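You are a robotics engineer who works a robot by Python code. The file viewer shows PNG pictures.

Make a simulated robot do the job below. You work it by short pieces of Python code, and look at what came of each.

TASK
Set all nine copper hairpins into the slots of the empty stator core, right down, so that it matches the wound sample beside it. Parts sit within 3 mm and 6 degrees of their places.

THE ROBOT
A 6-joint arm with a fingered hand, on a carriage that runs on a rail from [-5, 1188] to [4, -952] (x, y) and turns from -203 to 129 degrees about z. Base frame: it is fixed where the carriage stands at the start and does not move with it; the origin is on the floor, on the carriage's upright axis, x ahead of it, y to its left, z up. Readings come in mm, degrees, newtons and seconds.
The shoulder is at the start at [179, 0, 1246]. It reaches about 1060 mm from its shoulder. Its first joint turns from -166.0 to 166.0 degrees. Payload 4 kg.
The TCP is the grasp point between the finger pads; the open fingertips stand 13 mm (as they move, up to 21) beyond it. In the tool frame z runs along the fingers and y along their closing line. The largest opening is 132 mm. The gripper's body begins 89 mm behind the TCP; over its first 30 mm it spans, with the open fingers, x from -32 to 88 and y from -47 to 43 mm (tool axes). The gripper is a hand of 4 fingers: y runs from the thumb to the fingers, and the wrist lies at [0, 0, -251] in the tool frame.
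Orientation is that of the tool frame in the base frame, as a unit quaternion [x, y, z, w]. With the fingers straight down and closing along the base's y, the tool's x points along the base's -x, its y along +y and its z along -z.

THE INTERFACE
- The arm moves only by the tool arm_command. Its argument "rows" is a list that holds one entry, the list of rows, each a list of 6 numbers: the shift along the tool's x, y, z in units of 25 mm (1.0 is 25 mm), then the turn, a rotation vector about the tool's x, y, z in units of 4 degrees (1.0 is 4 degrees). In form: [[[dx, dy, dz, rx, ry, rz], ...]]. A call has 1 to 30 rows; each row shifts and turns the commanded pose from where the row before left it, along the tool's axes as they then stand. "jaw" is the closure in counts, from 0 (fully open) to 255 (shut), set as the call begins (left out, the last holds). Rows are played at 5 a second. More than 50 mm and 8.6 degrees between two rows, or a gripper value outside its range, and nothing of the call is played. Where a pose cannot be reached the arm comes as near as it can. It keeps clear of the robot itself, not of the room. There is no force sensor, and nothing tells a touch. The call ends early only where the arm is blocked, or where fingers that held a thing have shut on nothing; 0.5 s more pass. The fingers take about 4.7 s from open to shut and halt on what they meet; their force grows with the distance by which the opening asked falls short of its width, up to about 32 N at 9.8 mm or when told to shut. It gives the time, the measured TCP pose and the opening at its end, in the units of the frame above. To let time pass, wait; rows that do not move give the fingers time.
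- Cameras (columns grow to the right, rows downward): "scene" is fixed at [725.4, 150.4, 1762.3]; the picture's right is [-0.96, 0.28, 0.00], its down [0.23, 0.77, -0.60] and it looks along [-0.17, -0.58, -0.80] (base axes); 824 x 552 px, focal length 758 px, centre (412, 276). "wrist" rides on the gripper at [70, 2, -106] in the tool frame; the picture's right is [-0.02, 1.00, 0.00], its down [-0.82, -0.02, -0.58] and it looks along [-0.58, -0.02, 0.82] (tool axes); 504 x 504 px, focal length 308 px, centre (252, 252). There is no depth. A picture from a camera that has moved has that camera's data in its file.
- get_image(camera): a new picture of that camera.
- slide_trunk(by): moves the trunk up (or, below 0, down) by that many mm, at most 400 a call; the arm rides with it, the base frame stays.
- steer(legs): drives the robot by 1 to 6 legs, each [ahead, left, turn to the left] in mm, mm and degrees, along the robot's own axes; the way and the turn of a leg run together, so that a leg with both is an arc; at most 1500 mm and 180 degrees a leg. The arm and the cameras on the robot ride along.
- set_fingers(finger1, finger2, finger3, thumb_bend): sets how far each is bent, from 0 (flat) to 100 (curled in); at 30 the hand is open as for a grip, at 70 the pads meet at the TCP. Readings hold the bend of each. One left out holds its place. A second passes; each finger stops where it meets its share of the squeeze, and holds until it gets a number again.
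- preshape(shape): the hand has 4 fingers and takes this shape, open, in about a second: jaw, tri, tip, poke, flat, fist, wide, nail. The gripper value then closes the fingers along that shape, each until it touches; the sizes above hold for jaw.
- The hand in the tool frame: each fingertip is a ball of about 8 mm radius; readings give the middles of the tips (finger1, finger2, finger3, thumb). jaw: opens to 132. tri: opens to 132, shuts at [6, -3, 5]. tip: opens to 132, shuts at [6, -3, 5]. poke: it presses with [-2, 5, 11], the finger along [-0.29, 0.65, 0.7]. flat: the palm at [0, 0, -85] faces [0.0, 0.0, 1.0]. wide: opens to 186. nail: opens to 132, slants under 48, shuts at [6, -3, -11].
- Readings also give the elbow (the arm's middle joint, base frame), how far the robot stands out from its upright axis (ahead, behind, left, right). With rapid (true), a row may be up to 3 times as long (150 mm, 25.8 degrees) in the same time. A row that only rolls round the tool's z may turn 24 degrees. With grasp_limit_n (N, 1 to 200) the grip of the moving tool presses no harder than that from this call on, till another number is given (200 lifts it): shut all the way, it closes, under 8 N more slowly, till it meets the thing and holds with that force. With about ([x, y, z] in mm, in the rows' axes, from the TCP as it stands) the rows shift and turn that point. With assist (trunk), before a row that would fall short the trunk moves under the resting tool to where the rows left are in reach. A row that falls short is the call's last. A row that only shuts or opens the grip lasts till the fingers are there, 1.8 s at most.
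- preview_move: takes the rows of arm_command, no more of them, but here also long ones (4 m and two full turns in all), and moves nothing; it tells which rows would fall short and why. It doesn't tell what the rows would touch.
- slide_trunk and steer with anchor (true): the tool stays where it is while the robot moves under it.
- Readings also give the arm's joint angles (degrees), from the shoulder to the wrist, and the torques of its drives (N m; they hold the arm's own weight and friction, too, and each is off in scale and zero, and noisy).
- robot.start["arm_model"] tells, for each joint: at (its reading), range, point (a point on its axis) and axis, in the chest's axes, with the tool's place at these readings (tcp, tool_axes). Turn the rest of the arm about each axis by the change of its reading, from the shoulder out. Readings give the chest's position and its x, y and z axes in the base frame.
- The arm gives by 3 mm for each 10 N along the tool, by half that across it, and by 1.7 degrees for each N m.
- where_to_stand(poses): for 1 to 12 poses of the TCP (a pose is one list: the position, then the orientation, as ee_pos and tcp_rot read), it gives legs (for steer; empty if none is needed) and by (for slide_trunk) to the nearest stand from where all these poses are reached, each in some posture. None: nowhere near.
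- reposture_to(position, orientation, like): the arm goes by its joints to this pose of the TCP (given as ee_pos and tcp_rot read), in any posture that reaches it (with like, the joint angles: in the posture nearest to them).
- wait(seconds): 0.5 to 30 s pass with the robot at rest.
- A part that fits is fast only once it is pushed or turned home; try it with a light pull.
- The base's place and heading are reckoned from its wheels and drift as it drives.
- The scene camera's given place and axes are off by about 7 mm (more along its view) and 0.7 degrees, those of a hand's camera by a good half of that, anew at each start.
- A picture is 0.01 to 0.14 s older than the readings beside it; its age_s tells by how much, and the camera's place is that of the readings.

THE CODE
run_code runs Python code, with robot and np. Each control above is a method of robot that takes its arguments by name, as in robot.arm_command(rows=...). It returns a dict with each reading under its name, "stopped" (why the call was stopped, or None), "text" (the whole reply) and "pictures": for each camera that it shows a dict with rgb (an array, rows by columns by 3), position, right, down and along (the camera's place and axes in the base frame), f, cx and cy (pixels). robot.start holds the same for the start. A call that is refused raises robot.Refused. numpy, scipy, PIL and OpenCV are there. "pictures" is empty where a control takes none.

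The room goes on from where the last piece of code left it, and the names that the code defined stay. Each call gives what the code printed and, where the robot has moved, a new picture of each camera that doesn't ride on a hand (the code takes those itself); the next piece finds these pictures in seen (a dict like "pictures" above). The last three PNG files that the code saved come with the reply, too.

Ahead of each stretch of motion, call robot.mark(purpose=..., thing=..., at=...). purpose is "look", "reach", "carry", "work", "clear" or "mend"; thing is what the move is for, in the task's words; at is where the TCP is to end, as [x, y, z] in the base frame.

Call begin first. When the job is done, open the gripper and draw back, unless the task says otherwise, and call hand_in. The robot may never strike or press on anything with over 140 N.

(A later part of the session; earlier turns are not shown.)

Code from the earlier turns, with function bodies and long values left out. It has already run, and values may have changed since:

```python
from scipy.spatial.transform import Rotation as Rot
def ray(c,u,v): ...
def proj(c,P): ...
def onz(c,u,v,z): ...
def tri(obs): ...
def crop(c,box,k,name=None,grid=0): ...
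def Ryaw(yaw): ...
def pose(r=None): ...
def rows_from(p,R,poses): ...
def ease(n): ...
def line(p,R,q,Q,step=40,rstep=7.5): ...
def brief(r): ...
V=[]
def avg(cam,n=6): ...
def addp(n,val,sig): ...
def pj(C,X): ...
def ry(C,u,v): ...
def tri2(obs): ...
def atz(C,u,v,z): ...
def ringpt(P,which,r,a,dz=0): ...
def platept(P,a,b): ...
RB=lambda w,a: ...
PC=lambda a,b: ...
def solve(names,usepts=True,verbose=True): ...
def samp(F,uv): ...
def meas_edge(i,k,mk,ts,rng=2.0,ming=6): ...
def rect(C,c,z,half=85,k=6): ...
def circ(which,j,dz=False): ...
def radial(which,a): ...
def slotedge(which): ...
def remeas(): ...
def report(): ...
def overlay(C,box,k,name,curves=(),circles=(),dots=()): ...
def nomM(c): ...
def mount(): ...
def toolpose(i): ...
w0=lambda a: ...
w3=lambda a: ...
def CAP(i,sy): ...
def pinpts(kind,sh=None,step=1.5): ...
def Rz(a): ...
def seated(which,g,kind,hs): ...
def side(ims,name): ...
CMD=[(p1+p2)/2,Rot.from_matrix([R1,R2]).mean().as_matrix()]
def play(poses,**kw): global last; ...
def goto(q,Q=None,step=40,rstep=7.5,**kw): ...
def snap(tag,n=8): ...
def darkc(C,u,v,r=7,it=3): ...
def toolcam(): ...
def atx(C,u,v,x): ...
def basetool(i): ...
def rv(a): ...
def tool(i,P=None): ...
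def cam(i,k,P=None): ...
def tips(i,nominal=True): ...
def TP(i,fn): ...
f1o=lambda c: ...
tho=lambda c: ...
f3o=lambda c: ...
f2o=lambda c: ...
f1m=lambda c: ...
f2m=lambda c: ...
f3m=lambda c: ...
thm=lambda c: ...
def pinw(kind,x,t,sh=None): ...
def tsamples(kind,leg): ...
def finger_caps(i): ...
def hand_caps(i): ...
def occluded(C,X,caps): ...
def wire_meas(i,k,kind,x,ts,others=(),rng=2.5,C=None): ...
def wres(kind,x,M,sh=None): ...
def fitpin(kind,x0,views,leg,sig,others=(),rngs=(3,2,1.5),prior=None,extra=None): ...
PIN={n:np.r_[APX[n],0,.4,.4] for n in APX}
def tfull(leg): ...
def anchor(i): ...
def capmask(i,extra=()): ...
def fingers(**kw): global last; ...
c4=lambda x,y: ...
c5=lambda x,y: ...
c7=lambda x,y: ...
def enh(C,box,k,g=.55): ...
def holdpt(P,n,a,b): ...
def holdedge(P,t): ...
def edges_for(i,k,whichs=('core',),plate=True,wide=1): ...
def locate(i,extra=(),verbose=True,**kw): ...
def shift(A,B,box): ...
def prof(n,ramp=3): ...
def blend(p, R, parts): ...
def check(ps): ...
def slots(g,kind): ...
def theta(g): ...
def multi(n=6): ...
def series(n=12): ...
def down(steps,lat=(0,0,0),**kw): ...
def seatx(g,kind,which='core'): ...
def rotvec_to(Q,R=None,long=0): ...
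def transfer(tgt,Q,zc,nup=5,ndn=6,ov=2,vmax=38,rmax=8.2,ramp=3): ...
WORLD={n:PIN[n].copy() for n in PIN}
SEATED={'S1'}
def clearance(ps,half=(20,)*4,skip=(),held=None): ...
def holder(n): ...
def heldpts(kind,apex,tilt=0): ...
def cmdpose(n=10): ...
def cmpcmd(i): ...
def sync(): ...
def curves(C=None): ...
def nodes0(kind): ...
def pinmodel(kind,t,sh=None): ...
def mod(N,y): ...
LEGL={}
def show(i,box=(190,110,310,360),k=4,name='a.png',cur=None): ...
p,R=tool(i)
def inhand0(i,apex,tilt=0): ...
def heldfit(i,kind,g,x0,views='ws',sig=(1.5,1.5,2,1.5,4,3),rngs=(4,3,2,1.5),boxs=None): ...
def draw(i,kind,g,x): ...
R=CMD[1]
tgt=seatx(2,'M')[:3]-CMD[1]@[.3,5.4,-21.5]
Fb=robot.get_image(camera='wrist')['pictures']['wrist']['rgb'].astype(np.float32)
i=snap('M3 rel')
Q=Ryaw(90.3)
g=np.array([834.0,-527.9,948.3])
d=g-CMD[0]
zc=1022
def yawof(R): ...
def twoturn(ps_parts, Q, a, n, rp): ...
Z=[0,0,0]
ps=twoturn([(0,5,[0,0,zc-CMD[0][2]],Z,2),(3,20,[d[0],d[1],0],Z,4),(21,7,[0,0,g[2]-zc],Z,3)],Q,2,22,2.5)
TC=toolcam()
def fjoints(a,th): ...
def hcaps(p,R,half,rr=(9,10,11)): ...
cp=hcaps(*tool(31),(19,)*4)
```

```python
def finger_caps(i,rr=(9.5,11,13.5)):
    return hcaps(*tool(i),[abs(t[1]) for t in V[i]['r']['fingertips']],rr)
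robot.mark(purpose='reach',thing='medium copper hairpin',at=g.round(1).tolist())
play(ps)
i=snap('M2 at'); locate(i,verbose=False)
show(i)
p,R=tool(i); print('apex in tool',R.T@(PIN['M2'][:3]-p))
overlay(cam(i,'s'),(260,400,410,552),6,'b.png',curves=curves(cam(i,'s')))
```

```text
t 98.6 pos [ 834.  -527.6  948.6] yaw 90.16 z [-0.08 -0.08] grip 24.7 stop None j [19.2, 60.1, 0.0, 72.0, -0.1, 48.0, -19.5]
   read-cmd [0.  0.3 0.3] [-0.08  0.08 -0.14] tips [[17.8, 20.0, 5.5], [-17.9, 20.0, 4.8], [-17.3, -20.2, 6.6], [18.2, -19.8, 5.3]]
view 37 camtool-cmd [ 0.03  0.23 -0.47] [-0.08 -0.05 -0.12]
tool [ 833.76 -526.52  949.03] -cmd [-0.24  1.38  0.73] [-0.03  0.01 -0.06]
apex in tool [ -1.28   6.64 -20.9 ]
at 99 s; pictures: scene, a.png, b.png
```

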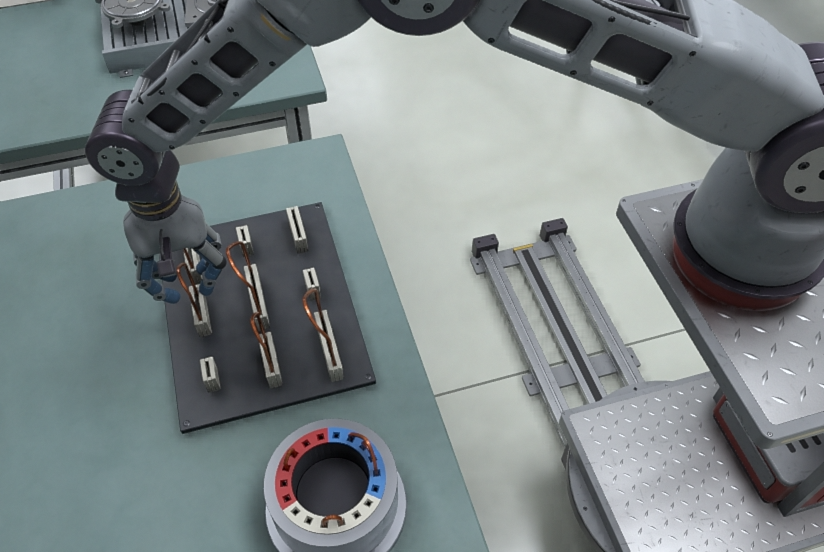

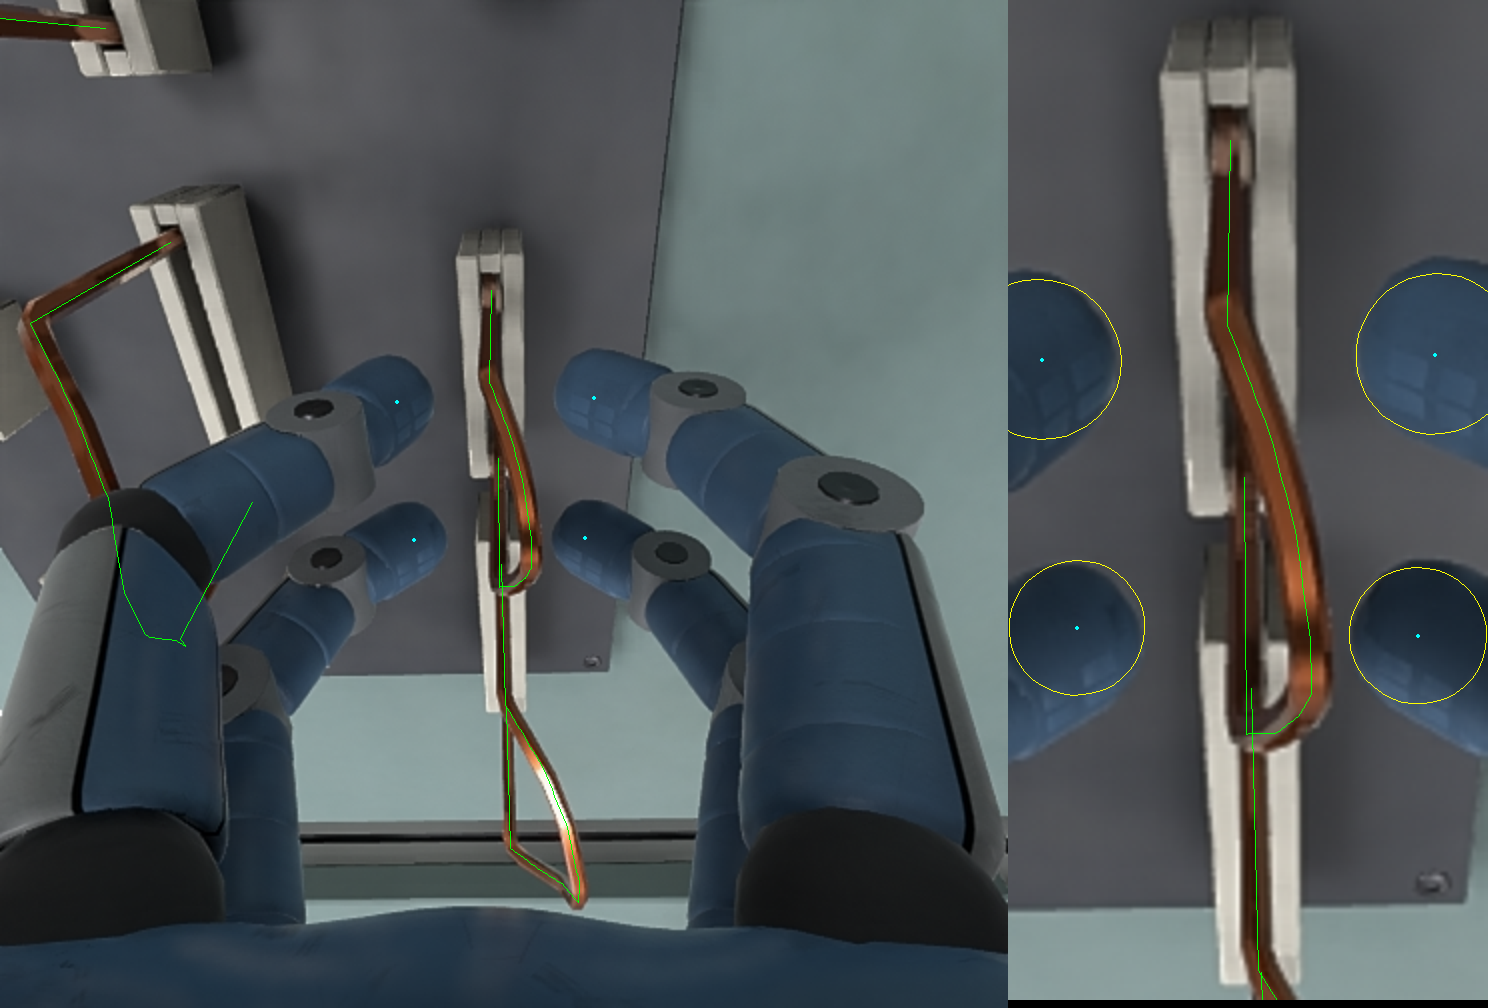

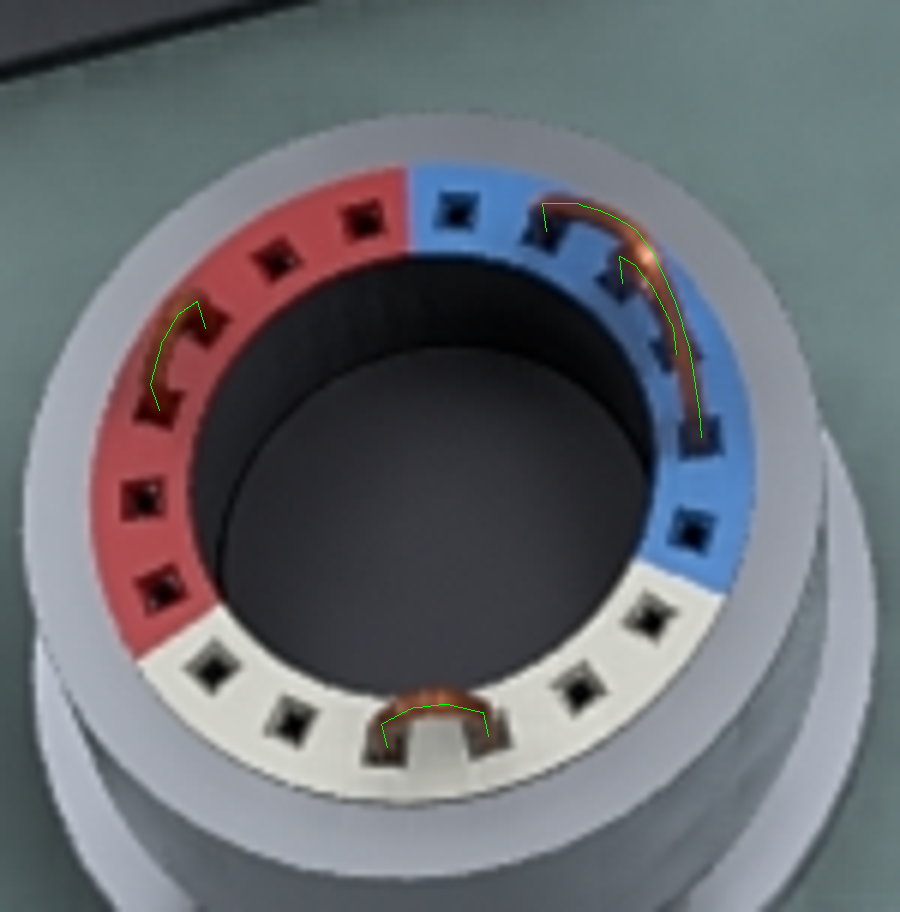

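```python
r=fingers(finger1=72,finger2=72,finger3=72,thumb_bend=72)
i=snap('M2 grip'); locate(i,verbose=False)
side([enh(V[j]['w'],(200,110,300,310),5) for j in (32,37,38)],'a.png')
Q=Ryaw(90+theta(1))@rv([4,0,0]); tgt=slots(1,'M').mean(0)+[0,0,10]-Q@np.array([-.4,6.1,89.1])
d=tgt-CMD[0]; zc=1072
ps=twoturn([(0,2,[-.8,-.6,0],Z,1),(0,8,[0,0,zc-CMD[0][2]],Z,3),(5,16,[d[0]+.8,d[1]+.6,0],Z,4),(18,6,[0,0,tgt[2]-zc],Z,3)],Q,5,16,4)
check(ps); print(clearance(ps,half=(6,)*4,skip=['M2'],held=heldpts('M',[0,5.2,-21.5],-4)))
```

```text
t 99.9 pos [ 833.9 -527.5  948.6] yaw 90.24 z [-0.08 -0.08] grip 0.0 stop None j [19.2, 60.1, 0.0, 72.1, -0.1, 47.9, -19.5]
   bend [71.0, 72.0, 72.0, 72.0] tips [[18.2, 4.8, 2.8], [-17.9, 4.8, 3.3], [-18.4, -5.2, 3.3], [18.3, -4.7, 3.7]]
view 38 camtool-cmd [-0.13  0.31 -0.46] [-0.09 -0.06 -0.11]
tool [ 833.69 -526.36  949.03] -cmd [-0.31  1.54  0.73] [-0.03  0.04 -0.05]
24 rows; max 30.67648842080663 6.435105379377312
every row is in reach
clearance {'held-S2': 13.8, 'L2': 12.7, 'held-S1': 23.9}
12.691049586546214
at 100 s; pictures: scene, a.png
```

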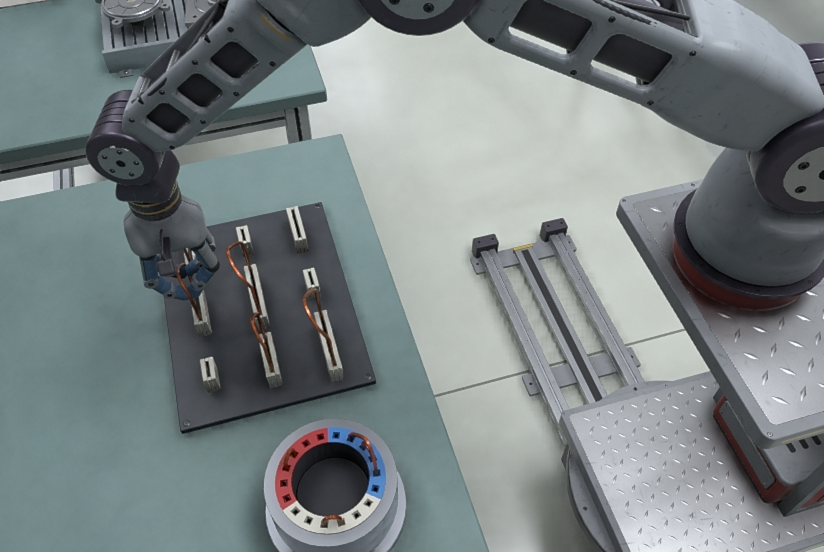

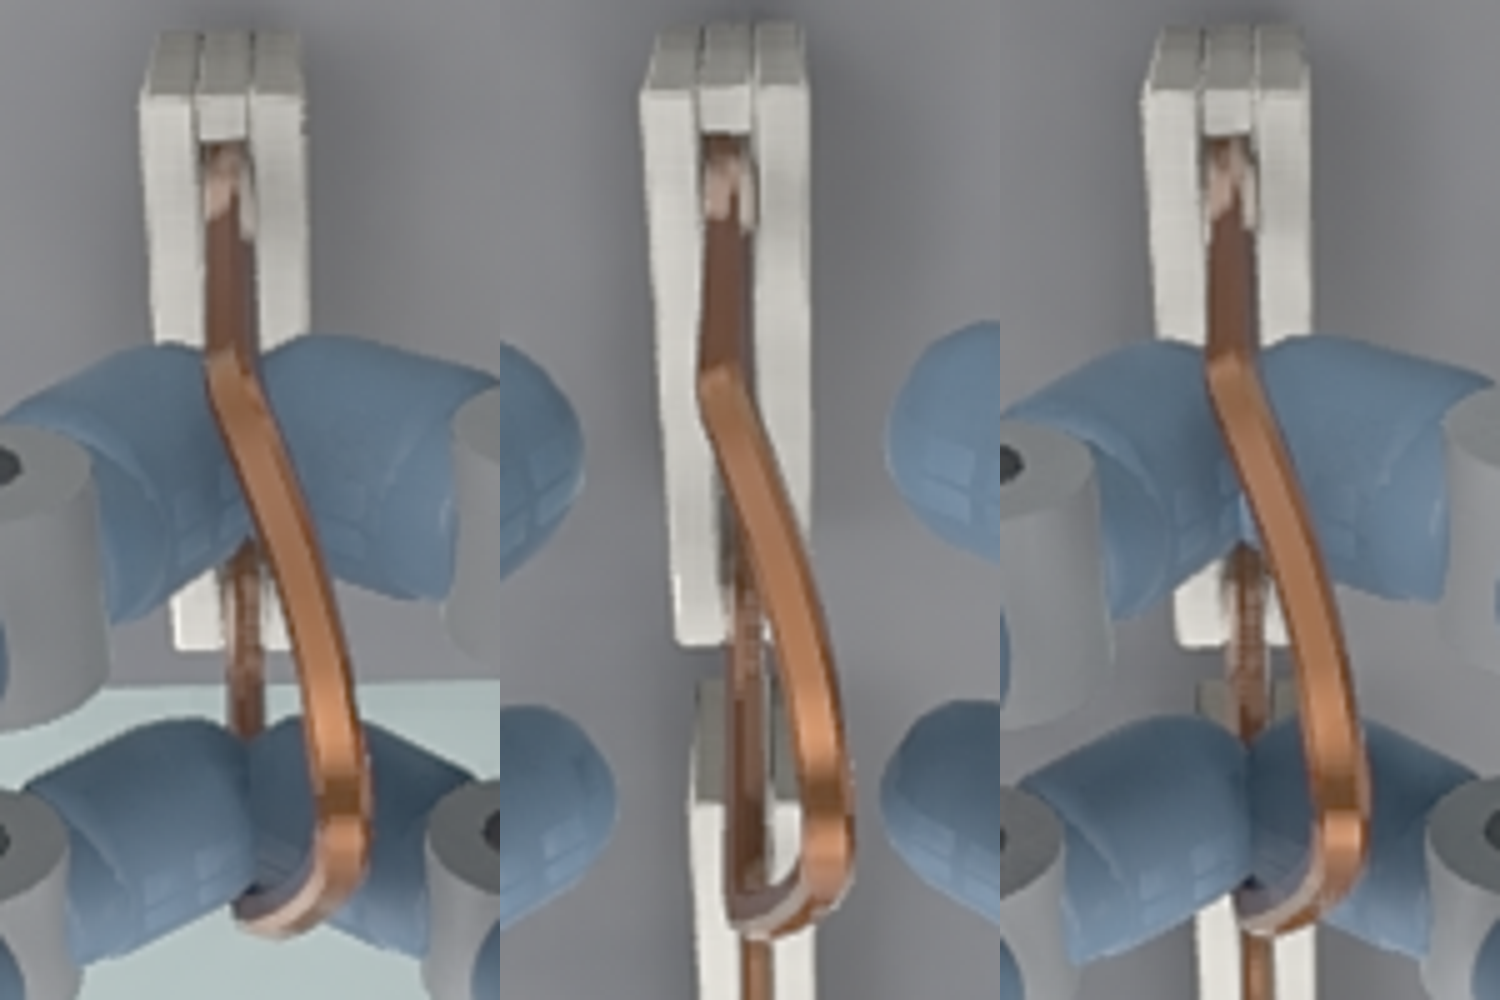

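```python
robot.mark(purpose='carry',thing='medium copper hairpin',at=tgt.round(1).tolist())
play(ps)
ts,Fs,cs=series(8)
side([enh(dict(F=F),(226,100,281,310),4) for F in Fs[:7]],'c.png')
i=snap('M2 hover'); locate(i,verbose=False)
_fc=finger_caps
def heldfit(i,kind,g,x0,views='ws',sig=(1.,1.,1.5,1.,4,3),rngs=(4,3,2,1.5),tipuv=None):
    global finger_caps
    oth=[pinw(n[0],WORLD[n],tsamples(n[0],12)) for n in SEATED]
    finger_caps=lambda i:_fc(i,(7.5,10,12))
    C=cam(i,'w'); extra=None
    if tipuv is not None: extra=lambda y:(pj(C,pinw(kind,y,np.array([1+LEGL[kind]/100])))[0]-tipuv)/.4
    try: x,sd,M=fitpin(kind,x0,[(i,k) for k in views],LEGL[kind]-4,np.array(sig),oth,rngs=rngs,extra=extra)
    finally: finger_caps=_fc
    p,R=tool(i); T=pinw(kind,x,np.array([-1,1])*(1+LEGL[kind]/100)); sl=slots(g,kind)
    print('pin',x,'sd',sd,[len(m[1]) for m in M],'theta',theta(g)); print('apex tool',R.T@(x[:3]-p),'tips tool',((T-p)@R).round(2).tolist())
    print('tips - slots (along, outward, down; far/near)',((T-sl)@Ryaw(90+theta(g))).round(2).tolist())
    draw(i,kind,g,x); return x,T
x,T=heldfit(i,'M',1,inhand0(i,[0.2,5.2,-21.5],0))
```

```text
t 105.3 pos [ 717.6 -164.5 1038.8] yaw 170.13 z [-0.57 -3.97] grip 0.0 stop None j [-15.7, 38.1, 0.0, 102.7, -5.7, 41.0, -60.1]
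   read-cmd [-0.61 -0.51 -1.1 ] [-0.03 -0.11 -0.24] tips [[18.2, 4.8, 2.8], [-18.1, 6.0, 4.1], [-17.6, -6.1, 3.6], [17.3, -4.7, 2.2]]
view 39 camtool-cmd [-0.25  0.12 -2.33] [-0.   -0.11 -0.23]
tool [ 718.5  -164.6  1037.73] -cmd [ 0.29 -0.61 -2.17] [-0.01 -0.09 -0.31]
pin [ 718.74 -158.44 1060.36    0.58   -2.17   80.03] sd [0.41 0.77 0.99 0.33 0.17 1.75] [41, 27] theta 80.37864836845955
apex tool [  0.79   4.52 -23.01] tips tool [[-23.86, 9.66, 87.76], [28.04, 9.65, 87.16]]
tips - slots (along, outward, down; far/near) [[1.9, 2.98, -8.95], [1.99, 3.28, -9.48]]
at 105 s; pictures: scene, c.png, a.png, b.png
```

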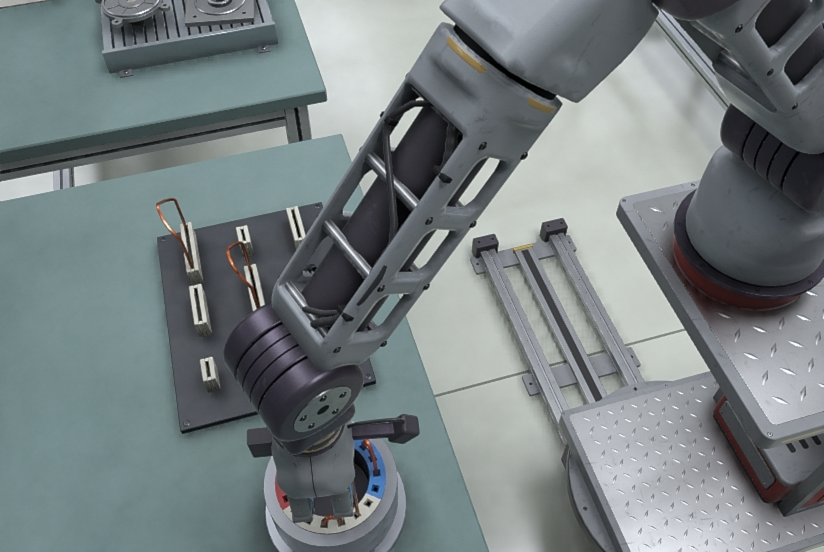

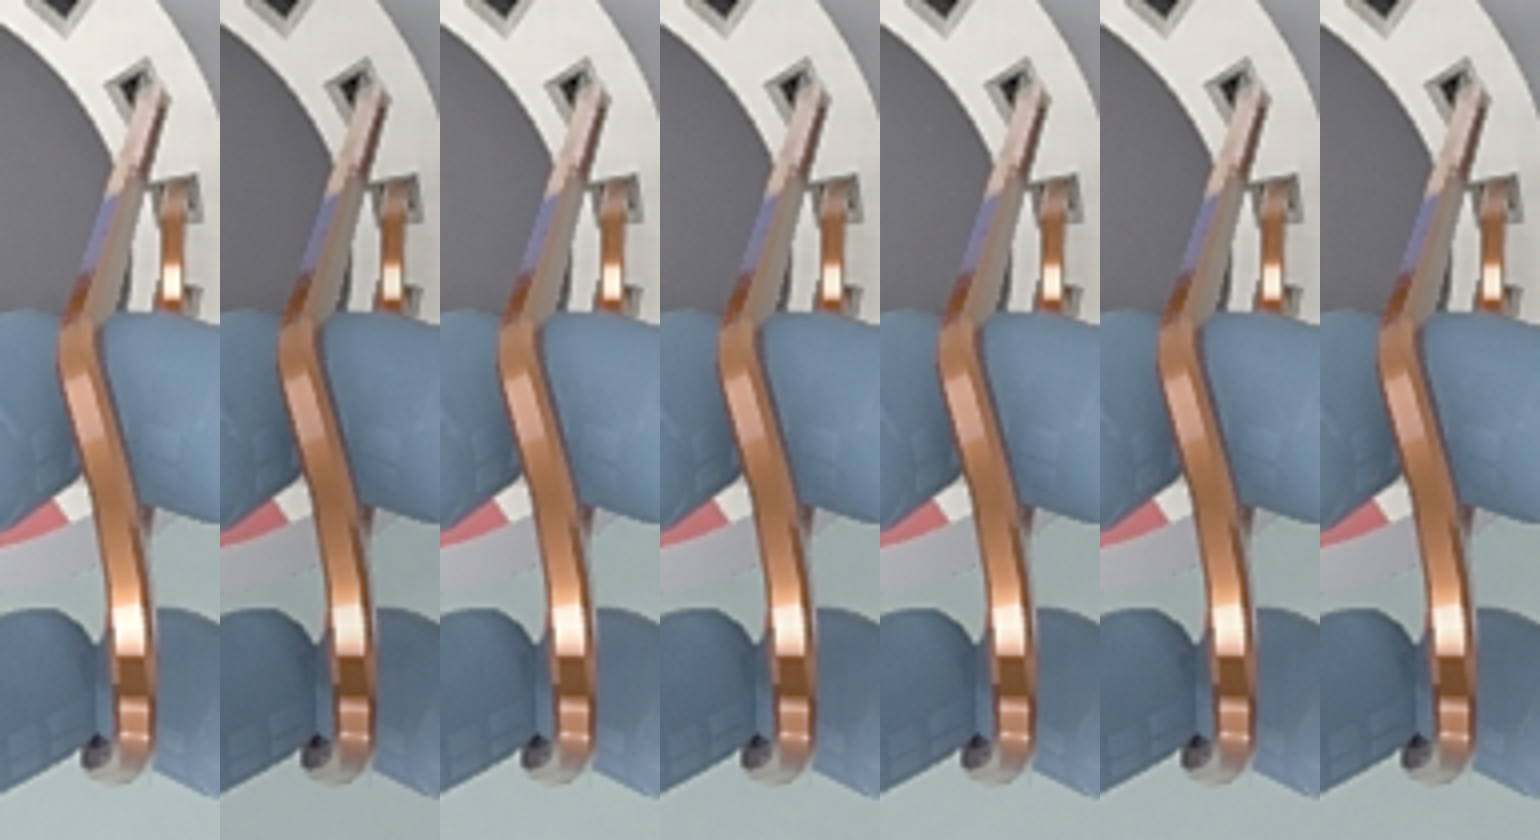

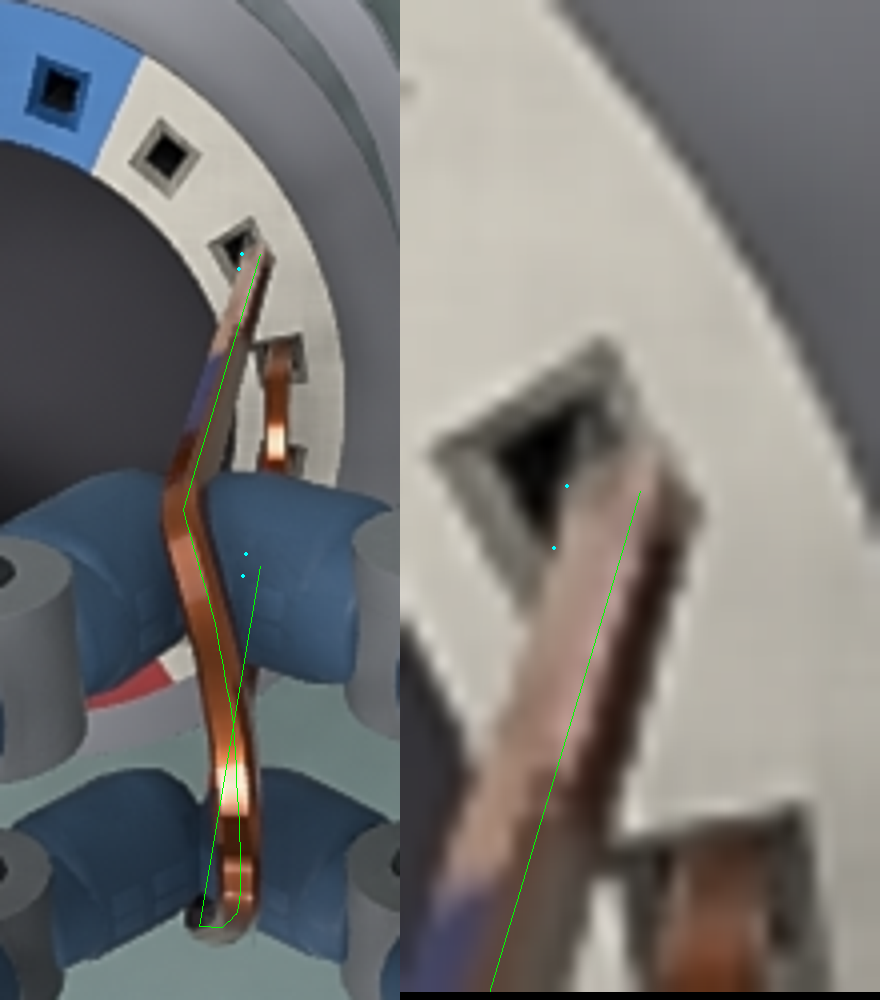

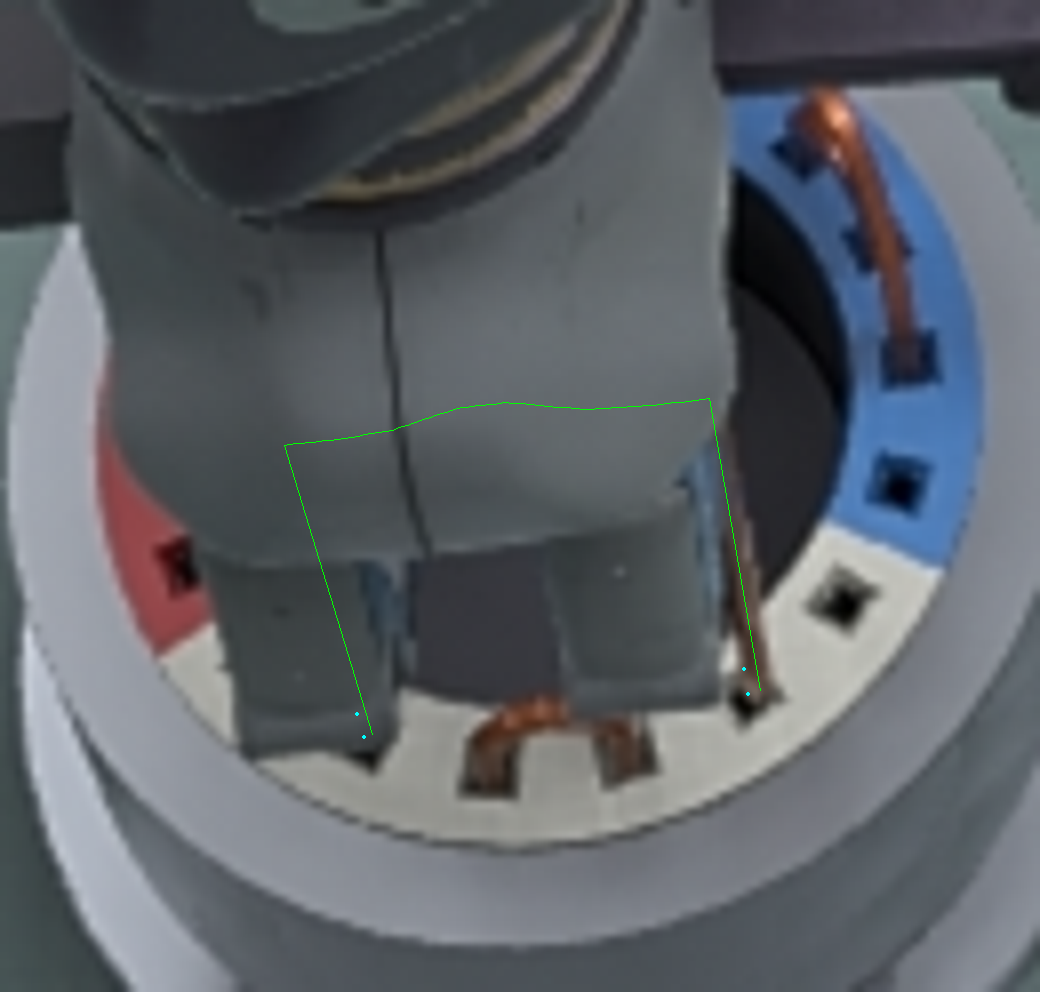

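```python
def pinR(x): return rv([0,0,x[5]])@rv([x[3],x[4],0])
def aligned(i,kind,g,x,rot=1.,bias=(0,0)):
    # commanded pose that stands the held pin upright with its tips at the mouths' level
    p,R=tool(i); W=rv(rot*Rot.from_matrix(rv([0,0,theta(g)])@pinR(x).T).as_rotvec(degrees=True))
    t=pinw(kind,x,np.array([-1,1])*(1+LEGL[kind]/100)).mean(0)
    q=slots(g,kind).mean(0)+Ryaw(90+theta(g))@np.r_[bias,0]+W@(p-t)
    return CMD[0]+q-p,W@CMD[1]
def enter(q,Q,h=3.5,steps=(2.5,2.5,3,4,4.5,3),n=5):
    ps=blend(CMD[0],CMD[1],[(0,n,(q-CMD[0])*[1,1,0],rotvec_to(Q),n/2)]); z0=CMD[0][2]
    ps=[(np.r_[a[:2],z0+(q[2]+h-z0)*((k+1)/n)**1.7],B) for k,(a,B) in enumerate(ps)]
    return ps+[(q+[0,0,h-z],Q) for z in np.cumsum(steps)]
q,Q=aligned(39,'M',1,x,bias=(0,.2)); print(q-CMD[0],rotvec_to(Q))
ps=enter(q,Q); check(ps)
robot.mark(purpose='carry',thing='medium copper hairpin',at=ps[-1][0].round(1).tolist())
play(ps)
i=snap('M2 in'); locate(i,verbose=False)
side([enh(V[j]['w'],(215,100,290,310),4) for j in (39,40)]+[crop(V[i]['s'],(290,465,380,550),9)],'a.png')
```

```text
[ 1.13  0.23 -9.13] [-2.24 -0.2   0.35]
11 rows; max 4.5 0.8116959249938842
every row is in reach
t 108.0 pos [ 719.6 -163.1 1013.8] yaw 170.95 z [-0.36 -5.94] grip 0.0 stop None j [-16.6, 40.8, 0.0, 102.4, -8.9, 39.1, -57.4]
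   read-cmd [ 0.26  0.66 -0.97] [ 0.23 -0.06  0.21] tips [[18.0, 6.1, 3.1], [-18.0, 5.9, 3.2], [-17.2, -5.4, 3.4], [18.2, -5.9, 4.2]]
view 40 camtool-cmd [-0.51  0.07 -0.65] [ 0.33 -0.16  0.19]
tool [ 719.93 -163.83 1013.03] -cmd [ 0.59 -0.06 -1.74] [ 0.34 -0.07  0.15]
at 108 s; pictures: scene, a.png
```

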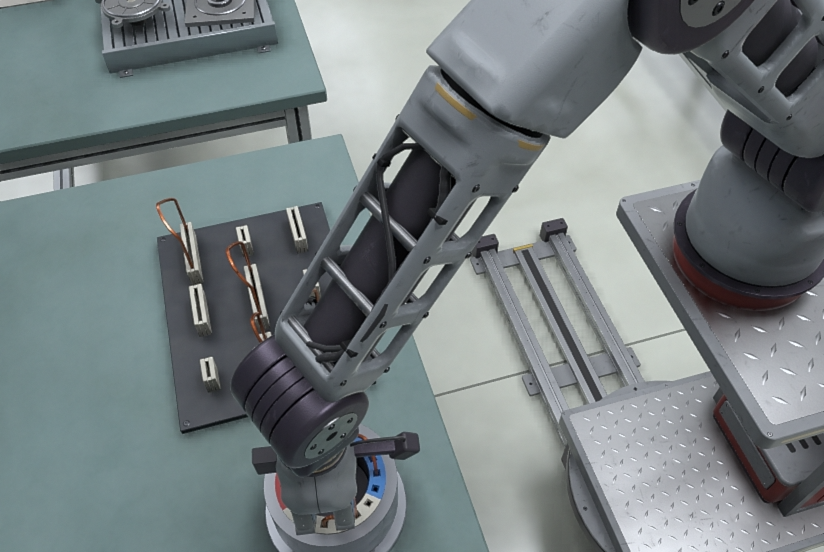

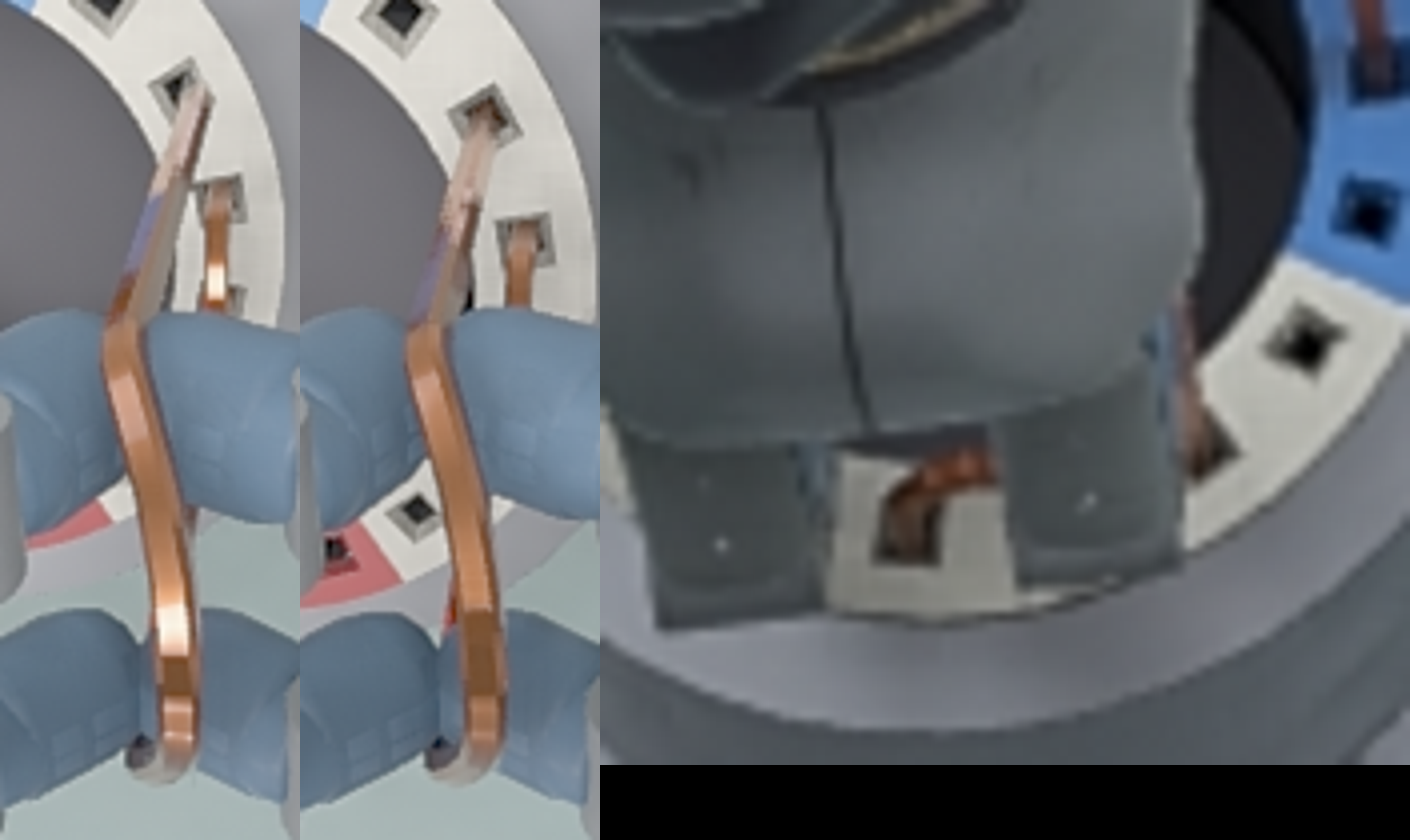

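```python
def finish(name,g,apex_tool,z,jaw=208,off=(0,0)):
    kind=name[0]; tgt=seatx(g,kind)[:3]-CMD[1]@np.array(apex_tool); tgt[2]=z; tgt[:2]+=off
    print(tgt,CMD[0])
    ps=line(CMD[0],CMD[1],tgt,CMD[1],step=11); check(ps); assert clearance(ps,half=(6,)*4,skip=[name])>0
    robot.mark(purpose='carry',thing=NM[kind],at=tgt.round(1).tolist())
    r=play(ps); assert r['stopped'] is None
    Fb=robot.get_image(camera='wrist')['pictures']['wrist']['rgb'].astype(np.float32)
    robot.mark(purpose='clear',thing=NM[kind],at=tgt.round(1).tolist())
    play([(CMD[0].copy(),CMD[1])],jaw=jaw)
    i=snap(name+' rel'); locate(i,verbose=False)
    WORLD[name]=seatx(g,kind); SEATED.add(name)
    side([enh(dict(F=Fb),(205,100,300,340),4),overlay(cam(i,'w'),(160,100,340,340),4,None,curves=curves(cam(i,'w')))],'a.png')
    return i
NM={'S':'small copper hairpin','M':'medium copper hairpin','L':'large copper hairpin'}
i=finish('M2',1,[.5,4.6,-22],965.0,off=(-.3,.2))
```

```text
[ 719.04 -164.02  965.  ] [ 719.34 -163.76 1014.77]
7 rows; max 9.048620544491994 0.0
every row is in reach
clearance {'S2': 0.9}
t 109.9 pos [ 719.3 -164.3  963.4] yaw 170.95 z [-0.36 -5.94] grip 0.0 stop None j [-16.5, 45.9, 0.0, 102.5, -10.0, 34.0, -56.0]
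   read-cmd [ 0.26 -0.28 -1.6 ] [ 0.23 -0.06  0.21] tips [[18.1, 5.5, 2.8], [-18.0, 5.9, 3.2], [-18.1, -6.2, 3.8], [18.2, -5.9, 4.2]]
t 110.7 pos [ 719.2 -164.3  963.6] yaw 170.95 z [-0.36 -5.94] grip 21.6 stop None j [-16.5, 45.8, 0.0, 102.5, -10.0, 34.0, -56.0]
   read-cmd [ 0.16 -0.28 -1.4 ] [ 0.23 -0.06  0.21] tips [[17.8, 18.6, 6.3], [-17.9, 19.3, 4.8], [-17.9, -18.6, 5.8], [18.0, -19.3, 5.6]]
view 41 camtool-cmd [-0.42  0.17 -0.64] [ 0.43 -0.15  0.24]
tool [ 719.05 -164.55  963.02] -cmd [ 0.   -0.53 -1.98] [ 0.36 -0.09  0.16]
at 111 s; pictures: scene, a.png
```

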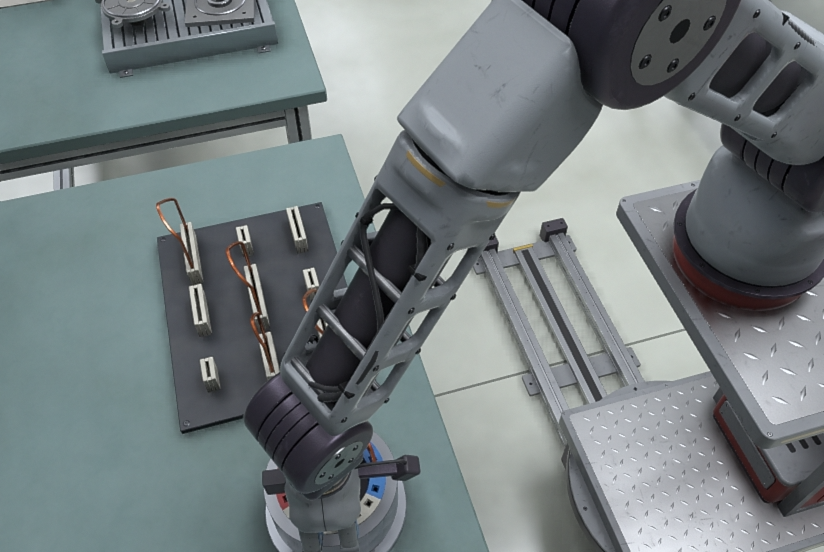

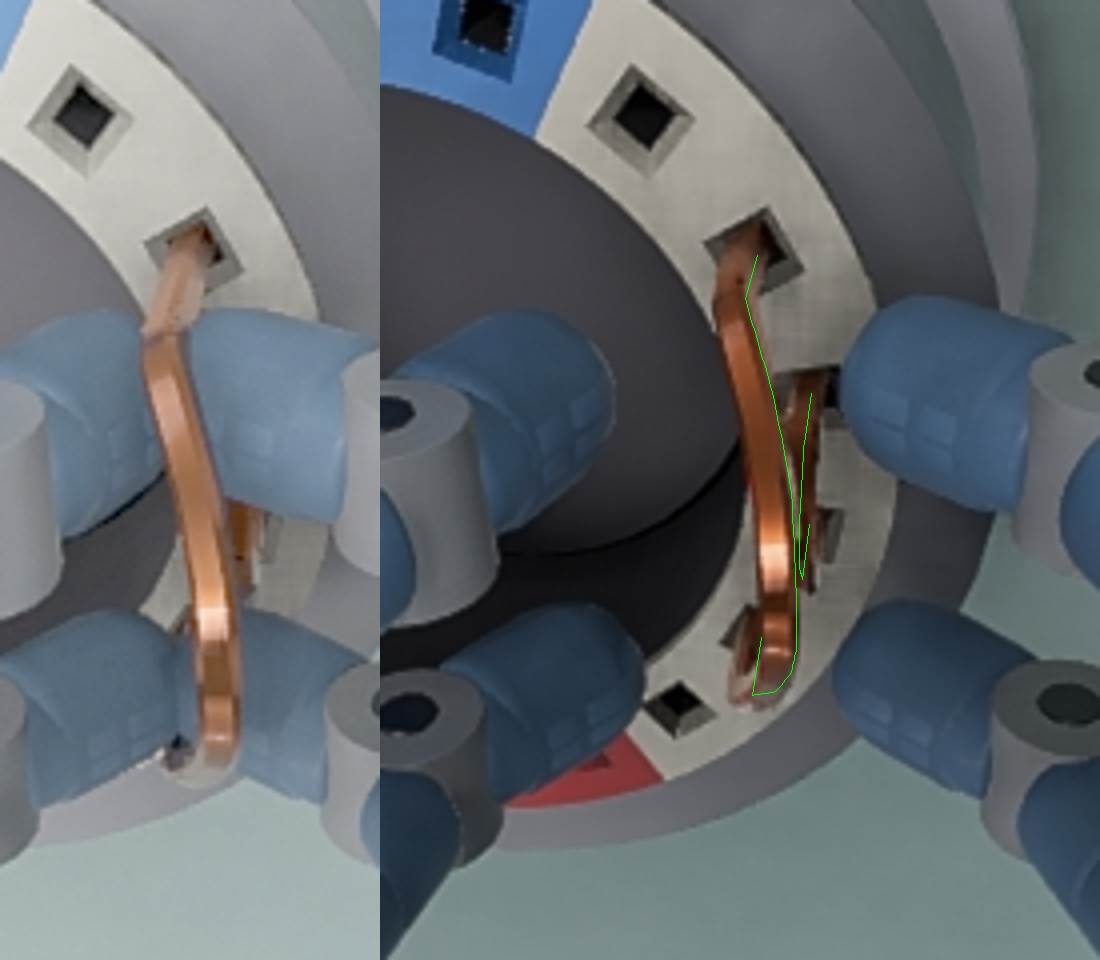

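```python
sync()
Q=Ryaw(90.3); g=np.array([753.6,-420.2,949.0])
d=g-CMD[0]; zc=1020
ps=twoturn([(0,5,[0,0,zc-CMD[0][2]],Z,2),(3,12,[d[0],d[1],0],Z,3),(13,7,[0,0,g[2]-zc],Z,3)],Q,2,13,2.5)
check(ps); assert clearance(ps,half=(20,)*4)>3
robot.mark(purpose='reach',thing='medium copper hairpin',at=g.round(1).tolist())
play(ps)
i=snap('M1 at'); locate(i,verbose=False)
show(i)
p,R=tool(i); print('apex in tool',R.T@(PIN['M1'][:3]-p))
overlay(cam(i,'s'),(260,400,410,552),6,'b.png',curves=curves(cam(i,'s')))
```

```text
sync [ 0.54 -0.23 -1.  ] [-0.03 -0.06  0.02]
20 rows; max 27.612520307905257 7.469462587998138
every row is in reach
clearance {'L1': 6.7, 'S2': 5.9, 'M1': 4.9, 'M2': 3.5}
t 114.9 pos [ 754.1 -419.7  951.2] yaw 90.49 z [-0.32 -0.16] grip 22.5 stop None j [12.0, 49.2, 0.0, 97.2, -0.2, 33.9, -12.4]
   read-cmd [0.5 0.5 2.2] [-0.16  0.32  0.19] tips [[18.6, 20.6, 6.1], [-17.7, 20.3, 4.5], [-18.1, -20.2, 6.2], [17.7, -20.1, 6.1]]
view 42 camtool-cmd [-0.67  0.26  1.64] [-0.    0.21  0.11]
tool [ 754.35 -420.79  950.65] -cmd [ 0.75 -0.59  1.65] [-0.01  0.2   0.21]
apex in tool [  1.28   5.58 -19.62]
at 115 s; pictures: scene, a.png, b.png
```

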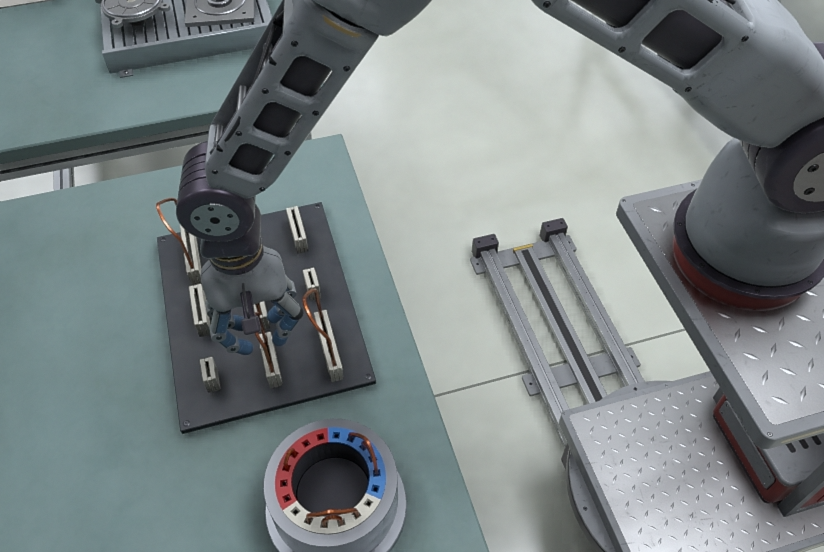

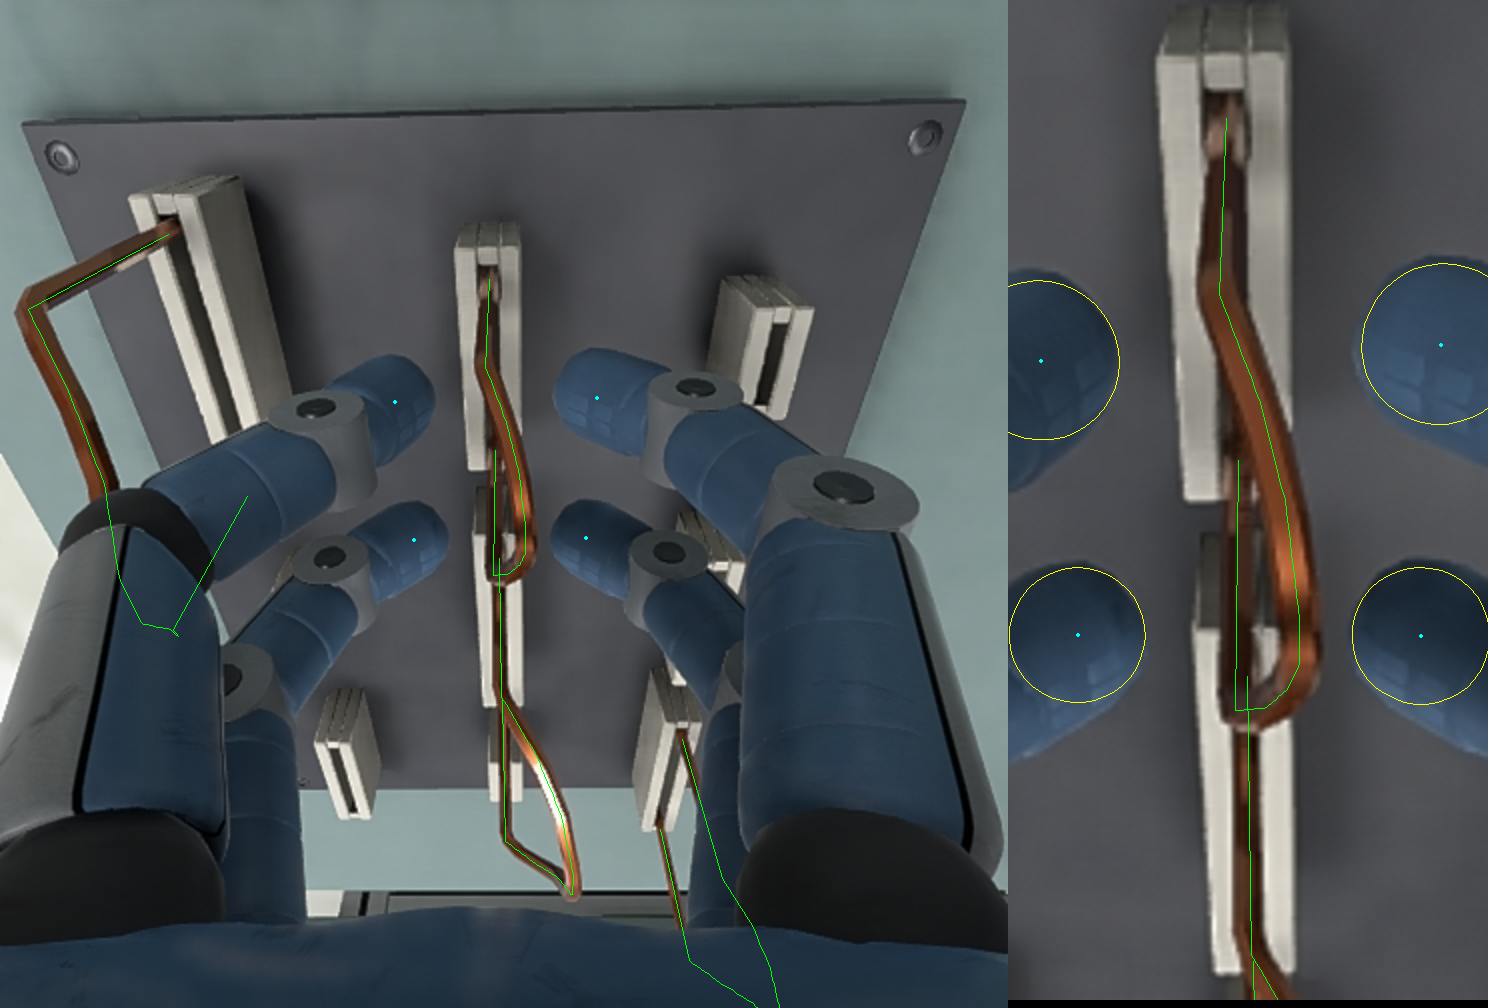

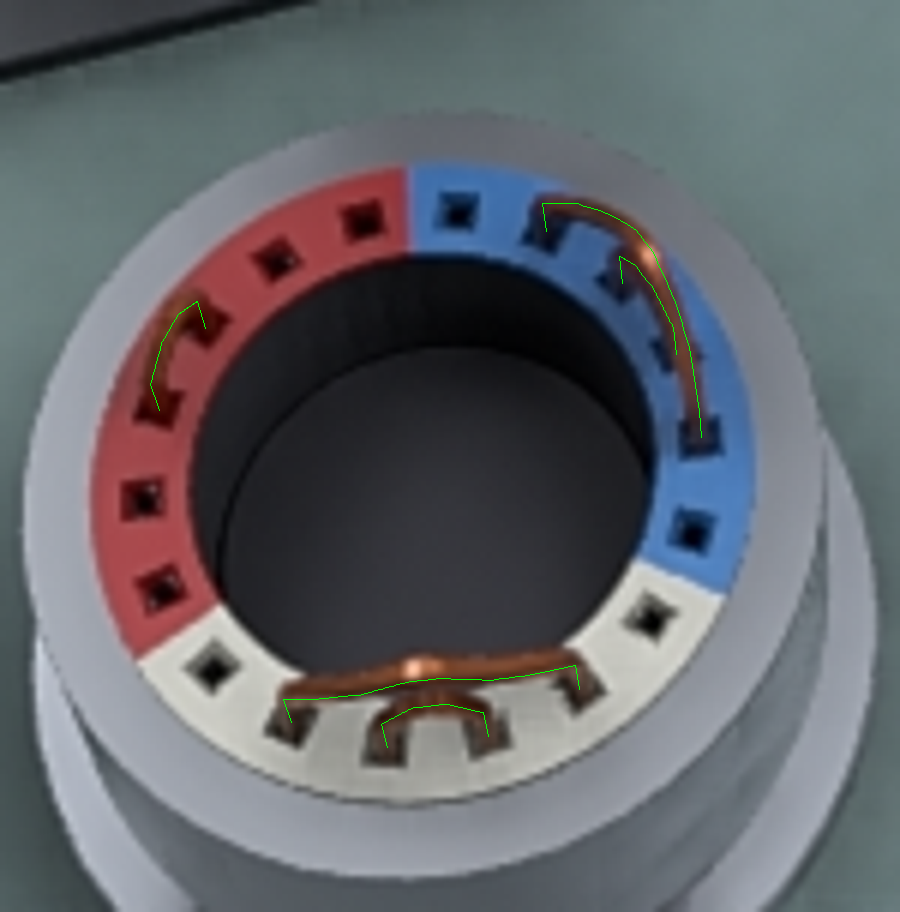

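```python
r=fingers(finger1=72,finger2=72,finger3=72,thumb_bend=72)
i=snap('M1 grip'); locate(i,verbose=False)
side([enh(V[j]['w'],(200,110,300,310),5) for j in (38,42,43)],'a.png')
Q=Ryaw(90+theta(0))@rv([4.5,0,0]); tgt=slots(0,'M').mean(0)+[0,0,11]-Q@np.array([0,7,88.5])
d=tgt-CMD[0]; zc=1060
ps=twoturn([(0,2,[-1.2,.6,0],Z,1),(0,8,[0,0,zc-CMD[0][2]],Z,3),(5,10,[d[0]+1.2,d[1]-.6,0],Z,4),(13,4,[0,0,tgt[2]-zc],Z,2)],Q,5,10,4)
check(ps); print(clearance(ps,half=(6,)*4,skip=['M1'],held=heldpts('M',[0,5.2,-21.5],-4.5)))
```

```text
t 116.2 pos [ 753.5 -420.5  949.9] yaw 90.49 z [-0.4  -0.08] grip 0.1 stop None j [12.0, 49.2, 0.0, 97.3, -0.2, 33.8, -12.4]
   bend [72.0, 72.0, 72.0, 72.0] tips [[18.1, 5.0, 3.1], [-18.1, 5.1, 2.0], [-18.0, -4.8, 3.2], [19.3, -5.6, 4.0]]
view 43 camtool-cmd [-0.11 -0.32  0.87] [0.06 0.19 0.21]
tool [ 753.83 -420.75  949.8 ] -cmd [ 0.23 -0.55  0.8 ] [0.01 0.24 0.19]
17 rows; max 28.286054455071003 6.219327940881233
every row is in reach
clearance {'L1': 12.3, 'held-S1': 12.9}
12.268552665426196
at 116 s; pictures: scene, a.png
```

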